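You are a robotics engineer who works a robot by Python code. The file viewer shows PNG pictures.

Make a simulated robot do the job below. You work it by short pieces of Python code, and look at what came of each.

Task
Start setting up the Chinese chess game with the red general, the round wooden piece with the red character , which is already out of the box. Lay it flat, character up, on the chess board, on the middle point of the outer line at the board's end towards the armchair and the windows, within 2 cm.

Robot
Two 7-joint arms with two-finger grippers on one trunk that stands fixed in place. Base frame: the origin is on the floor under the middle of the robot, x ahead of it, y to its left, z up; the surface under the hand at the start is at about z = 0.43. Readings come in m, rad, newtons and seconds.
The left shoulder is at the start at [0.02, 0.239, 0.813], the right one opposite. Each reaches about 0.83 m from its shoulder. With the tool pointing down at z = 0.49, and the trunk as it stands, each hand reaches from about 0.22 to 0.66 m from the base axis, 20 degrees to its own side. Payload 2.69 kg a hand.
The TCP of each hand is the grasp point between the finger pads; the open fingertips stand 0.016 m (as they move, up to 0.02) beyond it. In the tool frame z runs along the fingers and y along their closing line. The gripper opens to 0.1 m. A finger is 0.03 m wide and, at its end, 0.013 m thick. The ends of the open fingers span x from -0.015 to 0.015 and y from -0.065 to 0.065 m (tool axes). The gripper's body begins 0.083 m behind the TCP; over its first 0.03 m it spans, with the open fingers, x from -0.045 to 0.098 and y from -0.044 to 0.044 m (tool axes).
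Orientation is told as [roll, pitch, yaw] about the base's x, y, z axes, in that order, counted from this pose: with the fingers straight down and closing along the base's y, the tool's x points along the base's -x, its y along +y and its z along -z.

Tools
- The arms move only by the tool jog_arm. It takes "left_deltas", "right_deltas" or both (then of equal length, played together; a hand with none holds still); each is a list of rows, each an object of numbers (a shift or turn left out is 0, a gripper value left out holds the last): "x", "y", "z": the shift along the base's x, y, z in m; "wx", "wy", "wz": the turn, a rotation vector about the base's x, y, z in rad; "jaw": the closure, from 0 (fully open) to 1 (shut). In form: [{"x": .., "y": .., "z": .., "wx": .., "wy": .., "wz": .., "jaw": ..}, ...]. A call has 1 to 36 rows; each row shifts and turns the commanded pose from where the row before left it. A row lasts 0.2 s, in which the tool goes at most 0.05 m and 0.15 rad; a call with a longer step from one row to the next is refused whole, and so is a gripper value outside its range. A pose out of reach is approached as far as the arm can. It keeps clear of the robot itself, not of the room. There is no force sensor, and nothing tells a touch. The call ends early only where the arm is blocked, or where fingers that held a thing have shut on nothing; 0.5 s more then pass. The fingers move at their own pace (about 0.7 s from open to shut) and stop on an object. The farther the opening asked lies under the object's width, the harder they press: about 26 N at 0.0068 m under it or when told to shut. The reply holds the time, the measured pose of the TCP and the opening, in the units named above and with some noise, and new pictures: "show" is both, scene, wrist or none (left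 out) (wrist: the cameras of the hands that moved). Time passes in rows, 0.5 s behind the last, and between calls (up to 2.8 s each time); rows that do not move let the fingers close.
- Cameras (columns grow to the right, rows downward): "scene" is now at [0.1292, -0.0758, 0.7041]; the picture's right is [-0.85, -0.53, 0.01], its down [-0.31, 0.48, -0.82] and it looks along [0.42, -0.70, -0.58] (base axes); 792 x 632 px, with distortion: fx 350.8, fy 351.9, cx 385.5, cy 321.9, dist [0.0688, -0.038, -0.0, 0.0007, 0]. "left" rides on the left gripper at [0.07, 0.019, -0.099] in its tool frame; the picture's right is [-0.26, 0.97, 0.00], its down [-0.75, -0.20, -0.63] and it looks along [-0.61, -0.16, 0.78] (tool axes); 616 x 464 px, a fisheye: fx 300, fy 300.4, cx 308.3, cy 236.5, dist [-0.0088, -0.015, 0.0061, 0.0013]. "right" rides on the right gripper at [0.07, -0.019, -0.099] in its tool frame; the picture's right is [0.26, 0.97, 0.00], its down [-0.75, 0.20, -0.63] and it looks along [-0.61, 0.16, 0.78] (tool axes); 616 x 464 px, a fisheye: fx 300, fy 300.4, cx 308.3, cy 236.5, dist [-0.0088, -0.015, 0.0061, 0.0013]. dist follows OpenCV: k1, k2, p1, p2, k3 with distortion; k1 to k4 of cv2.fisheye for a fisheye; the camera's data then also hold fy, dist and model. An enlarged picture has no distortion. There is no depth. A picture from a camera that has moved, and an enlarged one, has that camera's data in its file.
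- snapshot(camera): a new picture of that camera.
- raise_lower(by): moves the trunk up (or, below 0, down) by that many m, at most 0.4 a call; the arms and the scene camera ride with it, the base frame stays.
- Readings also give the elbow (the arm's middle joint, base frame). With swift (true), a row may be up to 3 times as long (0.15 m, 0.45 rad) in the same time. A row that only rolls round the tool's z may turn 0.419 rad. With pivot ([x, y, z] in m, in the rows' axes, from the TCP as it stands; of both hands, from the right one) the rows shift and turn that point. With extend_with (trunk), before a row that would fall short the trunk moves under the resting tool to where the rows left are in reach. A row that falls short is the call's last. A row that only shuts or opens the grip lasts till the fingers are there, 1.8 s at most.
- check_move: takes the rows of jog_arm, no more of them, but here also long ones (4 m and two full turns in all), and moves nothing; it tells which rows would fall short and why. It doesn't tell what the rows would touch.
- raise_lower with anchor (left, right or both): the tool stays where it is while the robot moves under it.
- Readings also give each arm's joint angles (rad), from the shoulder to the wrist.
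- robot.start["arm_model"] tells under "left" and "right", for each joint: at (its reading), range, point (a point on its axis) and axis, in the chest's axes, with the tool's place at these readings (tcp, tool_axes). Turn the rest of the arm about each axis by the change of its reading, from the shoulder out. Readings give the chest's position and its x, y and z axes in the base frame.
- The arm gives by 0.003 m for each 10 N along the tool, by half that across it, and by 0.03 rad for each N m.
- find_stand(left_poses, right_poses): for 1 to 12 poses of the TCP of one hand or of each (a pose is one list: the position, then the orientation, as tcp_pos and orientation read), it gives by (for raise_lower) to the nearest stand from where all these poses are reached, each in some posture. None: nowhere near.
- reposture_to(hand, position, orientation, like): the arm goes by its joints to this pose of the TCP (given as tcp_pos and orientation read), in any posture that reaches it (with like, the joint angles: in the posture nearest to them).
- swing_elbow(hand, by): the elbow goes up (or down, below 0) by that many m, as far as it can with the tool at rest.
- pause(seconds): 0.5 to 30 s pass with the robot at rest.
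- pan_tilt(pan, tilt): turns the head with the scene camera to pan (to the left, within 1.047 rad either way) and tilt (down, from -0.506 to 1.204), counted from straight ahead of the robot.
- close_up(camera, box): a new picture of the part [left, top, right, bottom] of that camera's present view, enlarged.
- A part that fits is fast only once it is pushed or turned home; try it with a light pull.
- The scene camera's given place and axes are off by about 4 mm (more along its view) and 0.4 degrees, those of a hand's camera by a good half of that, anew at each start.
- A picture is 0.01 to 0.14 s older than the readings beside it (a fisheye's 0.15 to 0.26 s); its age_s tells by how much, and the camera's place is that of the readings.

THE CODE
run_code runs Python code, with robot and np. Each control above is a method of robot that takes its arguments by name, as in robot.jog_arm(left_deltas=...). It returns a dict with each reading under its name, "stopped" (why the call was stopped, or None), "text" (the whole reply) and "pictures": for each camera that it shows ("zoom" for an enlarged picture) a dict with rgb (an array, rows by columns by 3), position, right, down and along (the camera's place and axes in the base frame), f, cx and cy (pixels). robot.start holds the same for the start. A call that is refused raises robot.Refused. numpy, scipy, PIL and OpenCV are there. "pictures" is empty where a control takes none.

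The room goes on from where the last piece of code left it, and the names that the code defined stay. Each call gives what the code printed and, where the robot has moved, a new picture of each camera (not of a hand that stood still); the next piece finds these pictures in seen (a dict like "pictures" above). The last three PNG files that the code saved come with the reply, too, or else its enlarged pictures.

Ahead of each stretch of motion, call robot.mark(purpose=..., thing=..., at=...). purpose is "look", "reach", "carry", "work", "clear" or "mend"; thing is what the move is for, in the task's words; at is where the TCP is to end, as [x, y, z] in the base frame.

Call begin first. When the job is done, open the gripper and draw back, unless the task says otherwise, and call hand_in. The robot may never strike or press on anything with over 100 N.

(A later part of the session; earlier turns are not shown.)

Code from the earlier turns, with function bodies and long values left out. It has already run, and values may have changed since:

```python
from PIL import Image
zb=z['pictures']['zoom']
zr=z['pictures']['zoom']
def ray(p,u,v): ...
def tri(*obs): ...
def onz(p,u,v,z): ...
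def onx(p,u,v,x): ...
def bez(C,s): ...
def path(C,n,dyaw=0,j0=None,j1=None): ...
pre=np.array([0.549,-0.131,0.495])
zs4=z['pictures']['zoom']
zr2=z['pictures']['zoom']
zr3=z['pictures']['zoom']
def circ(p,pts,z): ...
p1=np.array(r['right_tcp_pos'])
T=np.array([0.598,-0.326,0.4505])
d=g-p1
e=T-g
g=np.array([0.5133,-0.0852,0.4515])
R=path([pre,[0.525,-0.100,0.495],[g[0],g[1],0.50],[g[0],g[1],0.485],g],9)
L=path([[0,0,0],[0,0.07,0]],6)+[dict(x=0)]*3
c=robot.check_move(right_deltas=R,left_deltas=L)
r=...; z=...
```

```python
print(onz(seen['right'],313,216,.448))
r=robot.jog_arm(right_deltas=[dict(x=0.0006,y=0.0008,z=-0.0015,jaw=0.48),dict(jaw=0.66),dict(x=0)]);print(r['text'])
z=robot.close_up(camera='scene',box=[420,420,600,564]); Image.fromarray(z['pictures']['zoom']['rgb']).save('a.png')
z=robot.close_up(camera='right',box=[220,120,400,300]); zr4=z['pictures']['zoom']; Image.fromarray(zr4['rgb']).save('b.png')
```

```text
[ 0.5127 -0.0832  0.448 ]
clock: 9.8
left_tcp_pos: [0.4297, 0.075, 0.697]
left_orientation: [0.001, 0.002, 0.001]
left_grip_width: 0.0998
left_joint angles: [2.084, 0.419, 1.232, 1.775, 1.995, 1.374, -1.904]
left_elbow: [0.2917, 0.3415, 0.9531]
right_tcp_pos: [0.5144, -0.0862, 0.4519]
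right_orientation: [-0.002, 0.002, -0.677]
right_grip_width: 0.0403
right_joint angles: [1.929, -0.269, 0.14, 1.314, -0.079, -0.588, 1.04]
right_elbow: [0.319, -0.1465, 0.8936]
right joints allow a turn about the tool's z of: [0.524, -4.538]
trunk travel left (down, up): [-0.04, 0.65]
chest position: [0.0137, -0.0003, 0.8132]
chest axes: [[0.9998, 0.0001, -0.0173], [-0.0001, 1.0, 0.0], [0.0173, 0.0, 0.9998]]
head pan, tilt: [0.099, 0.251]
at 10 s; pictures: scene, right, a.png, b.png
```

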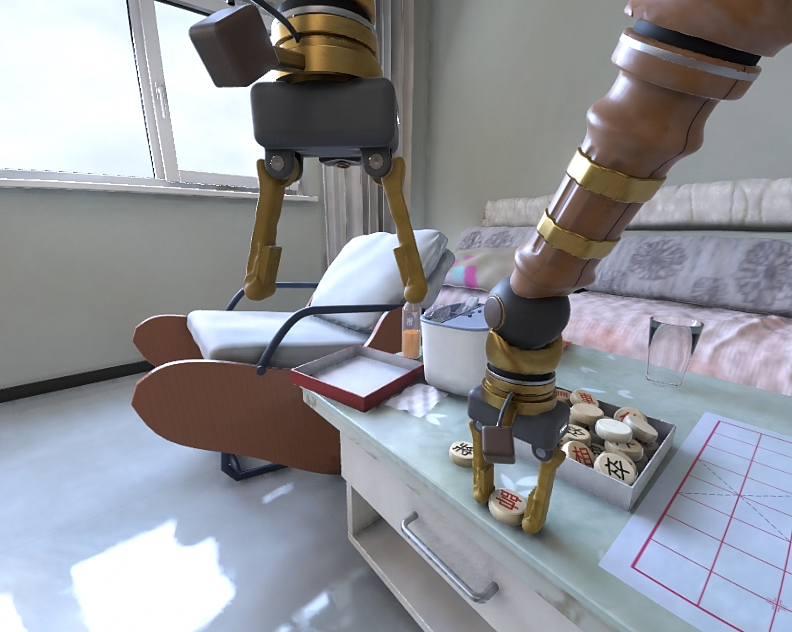

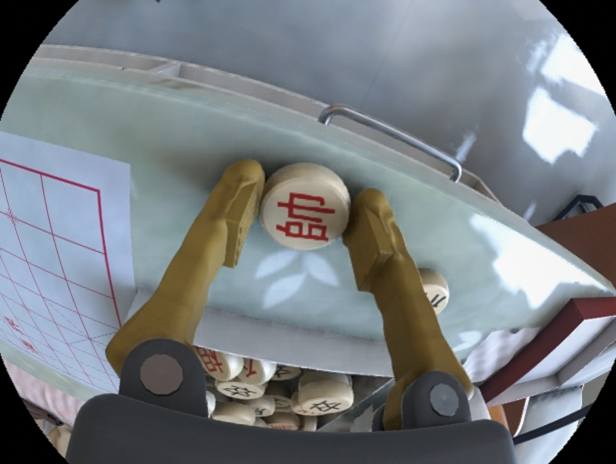

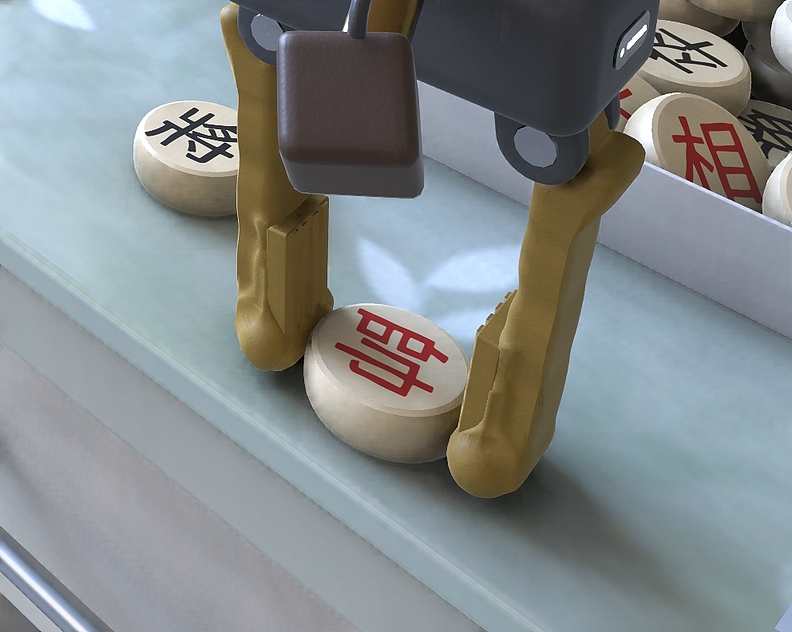

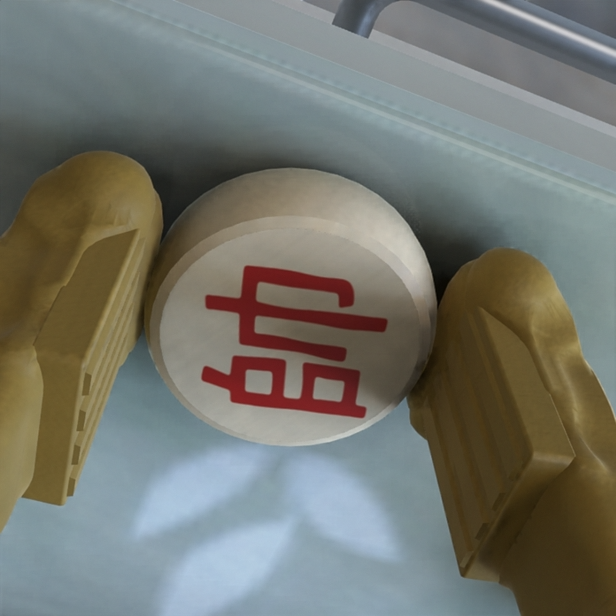

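```python
g2=g+np.array([0.0006,0.0008,-0.0015])
over=np.array([0.596,-0.327,0.495])
C=[g2,g2+[0,0,0.10],[0.53,-0.21,0.57],[0.59,-0.33,0.56],over]
print([bez(C,s).round(3).tolist() for s in np.linspace(0,1,11)])
R=path(C,16,1.47)
print(max(np.linalg.norm([a['x'],a['y'],a['z']]) for a in R),max(a['wz'] for a in R))
c=robot.check_move(right_deltas=R+[dict(z=-0.045)]);print(c['text'])
if 'every row' in c['text']:
    robot.mark(purpose='carry',thing='the red general',at=[0.598,-0.325,0.451])
    r=robot.jog_arm(right_deltas=R);print(r['text'])
    z=robot.close_up(camera='scene',box=[590,370,770,514]); zs6=z['pictures']['zoom'];Image.fromarray(zs6['rgb']).save('a.png')
    z=robot.close_up(camera='right',box=[170,10,470,310]); zr5=z['pictures']['zoom']; Image.fromarray(zr5['rgb']).save('b.png')
```

```text
[[0.514, -0.084, 0.45], [0.515, -0.091, 0.485], [0.518, -0.11, 0.512], [0.525, -0.138, 0.532], [0.533, -0.172, 0.544], [0.544, -0.208, 0.55], [0.556, -0.244, 0.551], [0.569, -0.277, 0.545], [0.581, -0.304, 0.534], [0.591, -0.321, 0.518], [0.596, -0.327, 0.495]]
0.035860562995642845 0.1370947265625
every row is in reach
clock: 13.8
left_tcp_pos: [0.4297, 0.0749, 0.697]
left_orientation: [0.001, 0.002, 0.001]
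left_grip_width: 0.0998
left_joint angles: [2.084, 0.419, 1.232, 1.775, 1.995, 1.374, -1.904]
left_elbow: [0.2917, 0.3415, 0.9531]
right_tcp_pos: [0.5948, -0.3266, 0.4961]
right_orientation: [0.004, 0.002, 0.787]
right_grip_width: 0.0403
right_joint angles: [1.817, 0.34, 0.368, 0.941, -0.545, -0.948, -0.691]
right_elbow: [0.3269, -0.3361, 0.8596]
right joints allow a turn about the tool's z of: [4.189, -2.443]
trunk travel left (down, up): [-0.04, 0.65]
chest position: [0.0137, -0.0003, 0.8132]
chest axes: [[0.9998, 0.0, -0.0174], [0.0, 1.0, 0.0], [0.0174, 0.0, 0.9998]]
head pan, tilt: [0.099, 0.251]
at 14 s; pictures: scene, right, a.png, b.png
```

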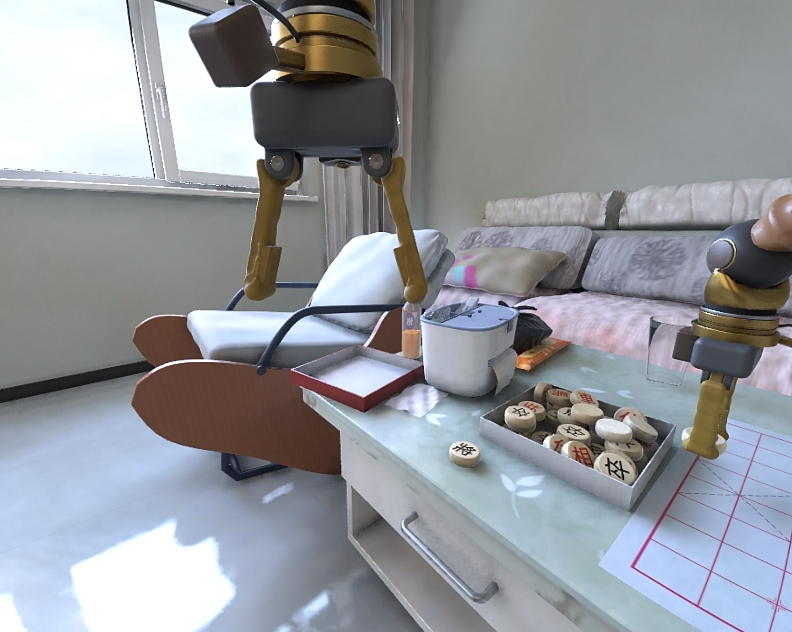

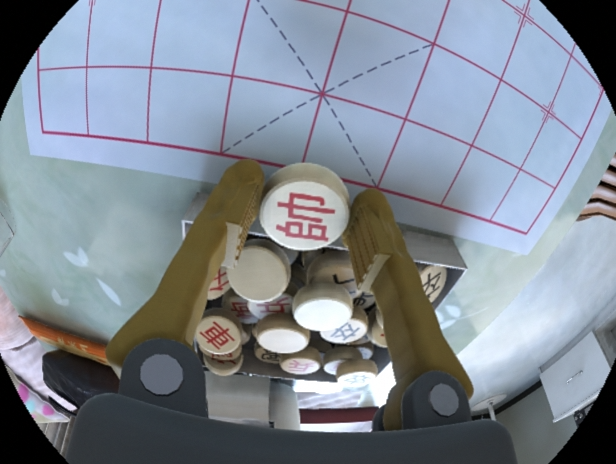

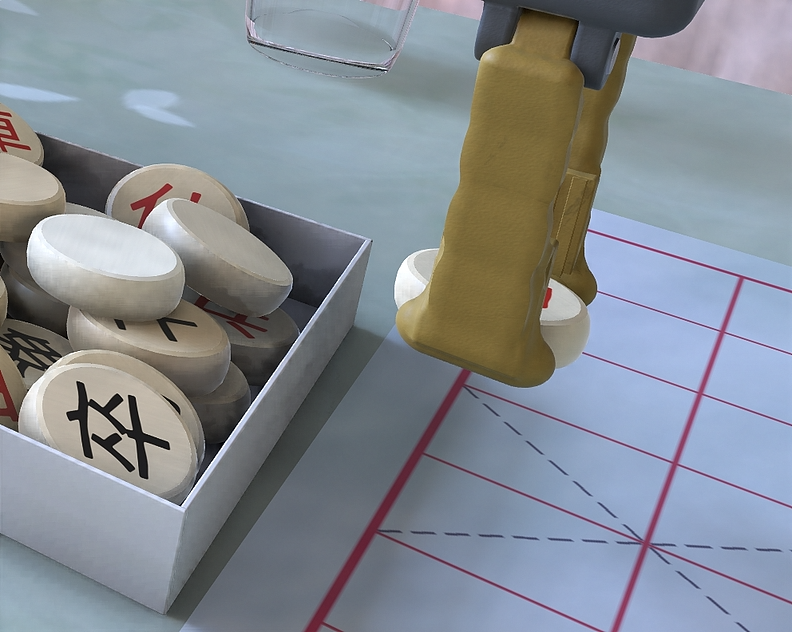

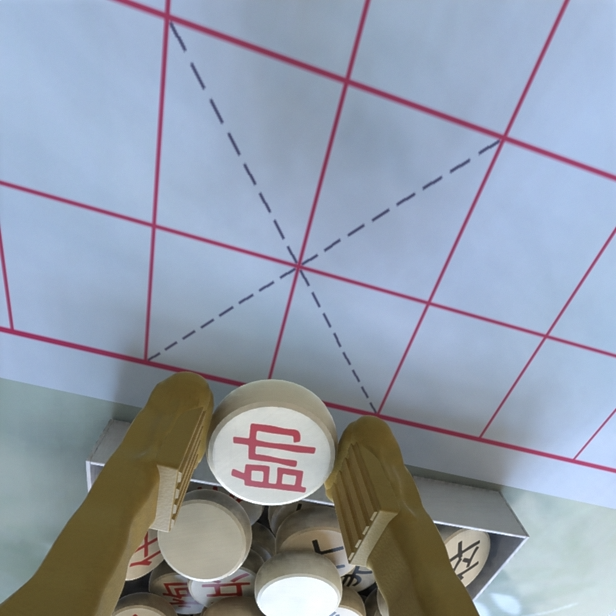

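```python
a=onz(zr5,146,361,.430);b=onz(zr5,377,416,.430);M=(a+b)/2
pc=onz(zr5,271,456,0.448+r['right_tcp_pos'][2]-0.4519)
print(a,b,M,np.linalg.norm(a-b),'palace',onz(zr5,299,266,.43),'piece',pc)
w1=onz(zr5,87,461,.461);w2=onz(zr5,529,537,.461);t=(w2-w1)[:2];t/=np.linalg.norm(t)
print(w1,w2,'wall dist',abs(t[0]*(M-w1)[1]-t[1]*(M-w1)[0]))
print(tri((zr5,299,266),(zr3,323,573)),tri((zr5,299,266),(zb,340,255)))
```

```text
[ 0.6379 -0.3566  0.43  ] [ 0.5667 -0.2861  0.43  ] [ 0.6023  -0.32135  0.43   ] 0.10019825347779271 palace [ 0.5682 -0.3564  0.43  ] piece [ 0.5957 -0.3285  0.4922]
[ 0.6695 -0.3434  0.461 ] [ 0.5288 -0.2128  0.461 ] wall dist 0.029555954505962545
(array([ 0.5663, -0.3576,  0.4334]), [0.0017, 0.0017]) (array([ 0.5669, -0.3579,  0.4282]), [0.0023, 0.0023])
at 14 s; pictures: none, as the robot has not moved
```

```python
R=path([[0,0,0],[0.004,0.0047,-0.015],[0.0043,0.005,-0.0445]],7)
r=robot.jog_arm(right_deltas=R);print(r['text'])
z=robot.close_up(camera='scene',box=[590,370,770,514]); zs7=z['pictures']['zoom'];Image.fromarray(zs7['rgb']).save('a.png')
z=robot.close_up(camera='right',box=[170,10,470,310]); zr6=z['pictures']['zoom']; Image.fromarray(zr6['rgb']).save('b.png')
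```

```text
clock: 15.6
left_tcp_pos: [0.4297, 0.0749, 0.697]
left_orientation: [0.001, 0.0, 0.001]
left_grip_width: 0.0998
left_joint angles: [2.084, 0.419, 1.232, 1.775, 1.995, 1.374, -1.904]
left_elbow: [0.2917, 0.3415, 0.9531]
right_tcp_pos: [0.5992, -0.3214, 0.4511]
right_orientation: [0.002, 0.002, 0.784]
right_grip_width: 0.0403
right_joint angles: [1.686, 0.305, 0.386, 0.817, -0.524, -0.93, -0.717]
right_elbow: [0.3327, -0.3246, 0.8195]
right joints allow a turn about the tool's z of: [4.014, -2.269]
trunk travel left (down, up): [-0.04, 0.65]
chest position: [0.0137, -0.0003, 0.8132]
chest axes: [[0.9998, 0.0, -0.0174], [0.0, 1.0, 0.0001], [0.0174, 0.0, 0.9998]]
head pan, tilt: [0.099, 0.251]
at 16 s; pictures: scene, right, a.png, b.png
```

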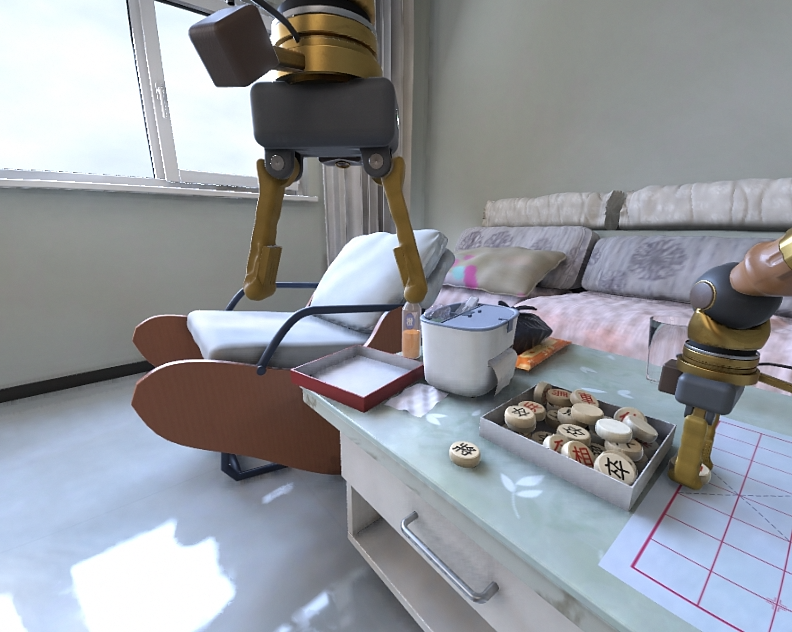

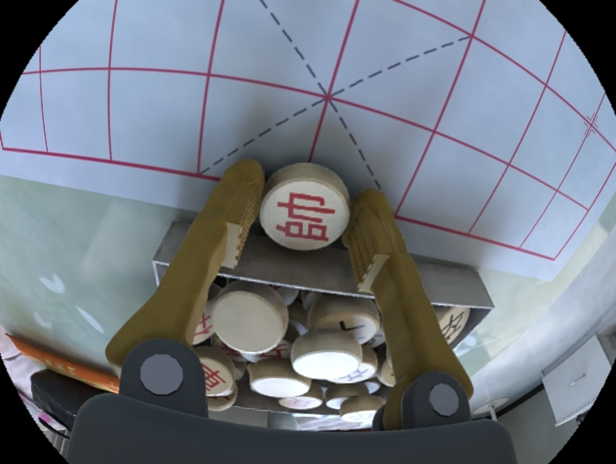

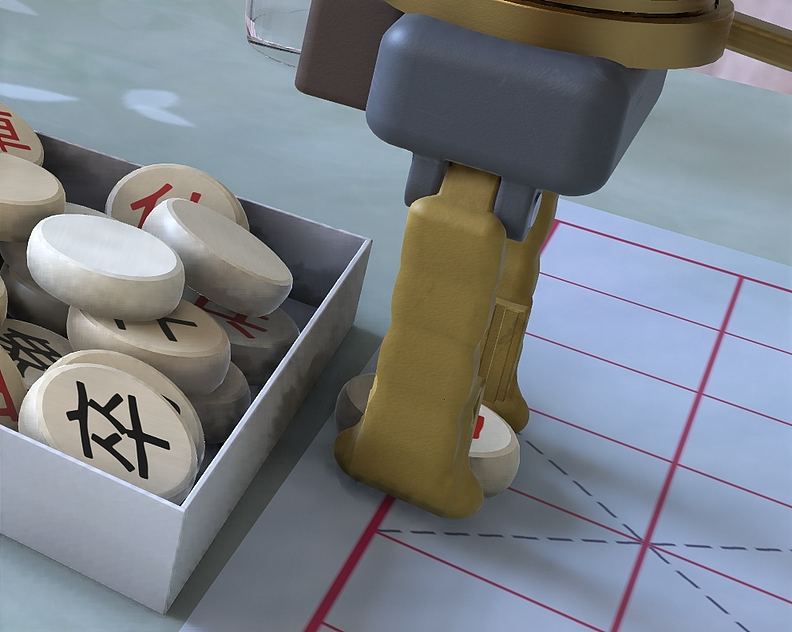

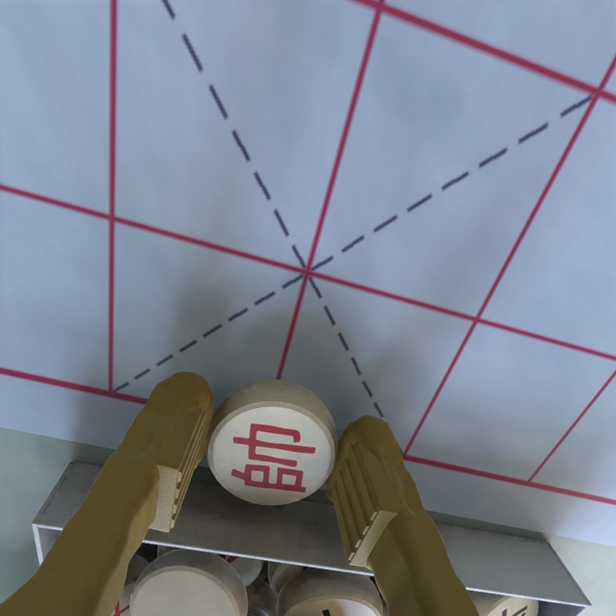

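```python
a=onz(zr6,110,393,.430);b=onz(zr6,404,458,.430);print((a+b)/2,np.linalg.norm(a-b),onz(zr6,271,456,.448))
robot.mark(purpose='clear',thing='the red general',at=[0.54,-0.35,0.58])
R=[dict(jaw=0.55),dict(jaw=0.36)]+path([[0,0,0],[0,0,0.06],[-0.01,-0.005,0.10],[-0.06,-0.03,0.13]],8,0,0.36,0.0)
r=robot.jog_arm(right_deltas=R);print(r['text'])
z=robot.close_up(camera='scene',box=[440,350,792,630]); zs8=z['pictures']['zoom'];Image.fromarray(zs8['rgb']).save('a.png')
z=robot.close_up(camera='right',box=[190,90,390,290]); zr7=z['pictures']['zoom']; Image.fromarray(zr7['rgb']).save('b.png')
```

```text
[ 0.60165 -0.3226   0.43   ] 0.10005683384956768 [ 0.5994 -0.3225  0.448 ]
clock: 18.8
left_tcp_pos: [0.4291, 0.0747, 0.697]
left_orientation: [0.001, 0.002, -0.001]
left_grip_width: 0.0998
left_joint angles: [2.084, 0.419, 1.232, 1.777, 1.997, 1.375, -1.902]
left_elbow: [0.2917, 0.3415, 0.9531]
right_tcp_pos: [0.5407, -0.3509, 0.5804]
right_orientation: [0.001, -0.006, 0.791]
right_grip_width: 0.0998
right_joint angles: [2.18, 0.478, 0.276, 1.365, -0.637, -0.908, -0.613]
right_elbow: [0.2768, -0.3821, 0.9556]
right joints allow a turn about the tool's z of: [4.538, -2.618]
trunk travel left (down, up): [-0.04, 0.65]
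chest position: [0.0137, -0.0003, 0.8128]
chest axes: [[0.9998, 0.0, -0.0174], [0.0, 1.0, 0.0], [0.0174, 0.0, 0.9998]]
head pan, tilt: [0.099, 0.251]
at 19 s; pictures: scene, right, a.png, b.png
```

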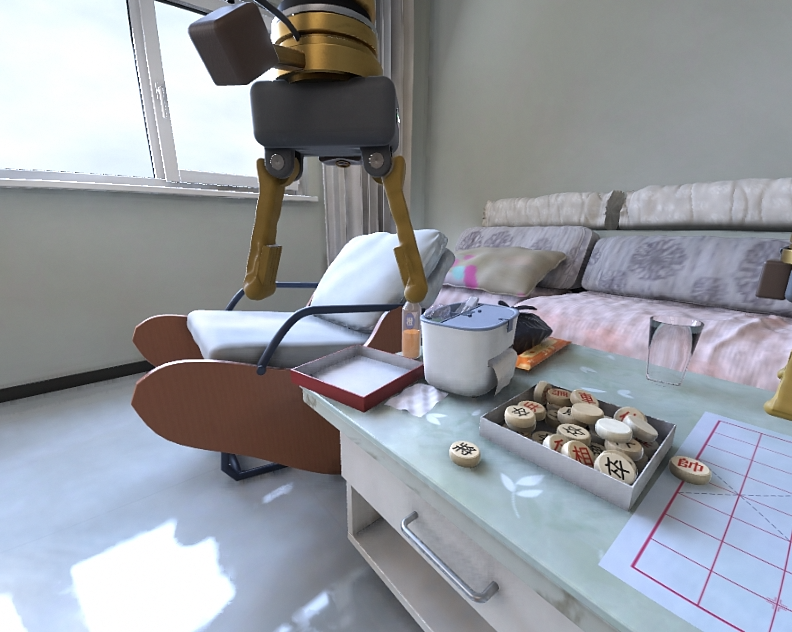

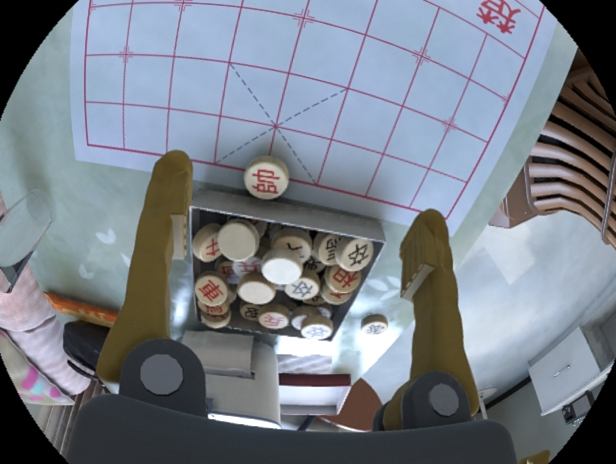

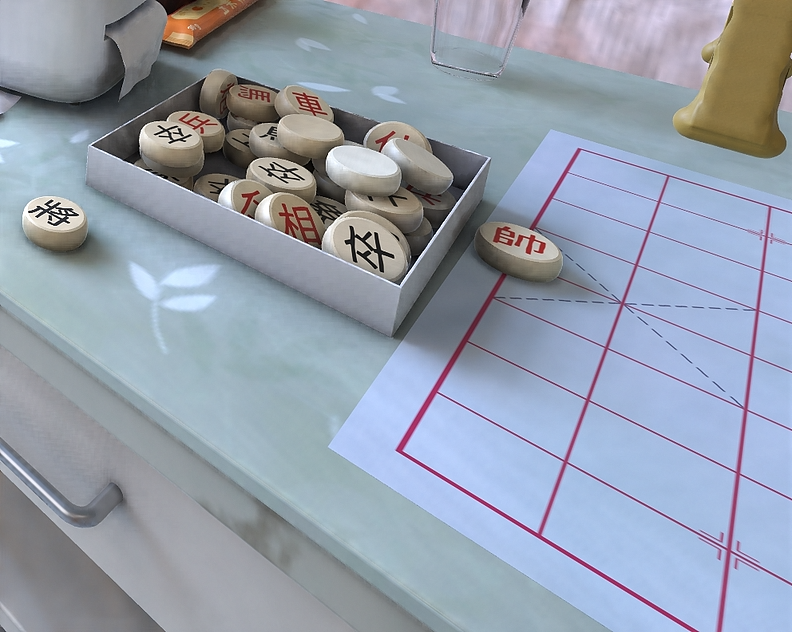

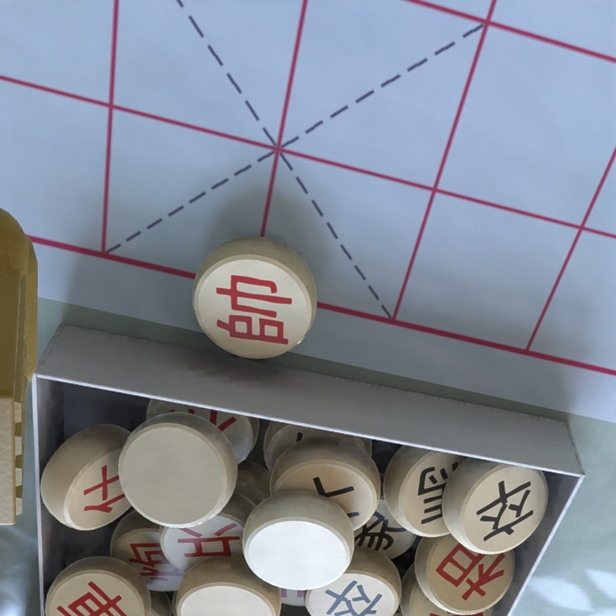

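```python
M=(onz(zr7,103,254,.43)+onz(zr7,394,321,.43))/2;P=onz(zr7,253,309,.448)
print(M,P,np.linalg.norm((M-P)[:2]))
M=onz(zs8,517,262,.43);P=onz(zs8,519,241,.448)
print(M,P,np.linalg.norm((M-P)[:2]))
```

```text
[ 0.60275 -0.3227   0.43   ] [ 0.5998 -0.3233  0.448 ] 0.0030103986446980797
[ 0.5983 -0.3299  0.43  ] [ 0.5934 -0.3241  0.448 ] 0.007592759709091317
at 19 s; pictures: none, as the robot has not moved
```

Request:
hand_in()

```text
Handed in.
```

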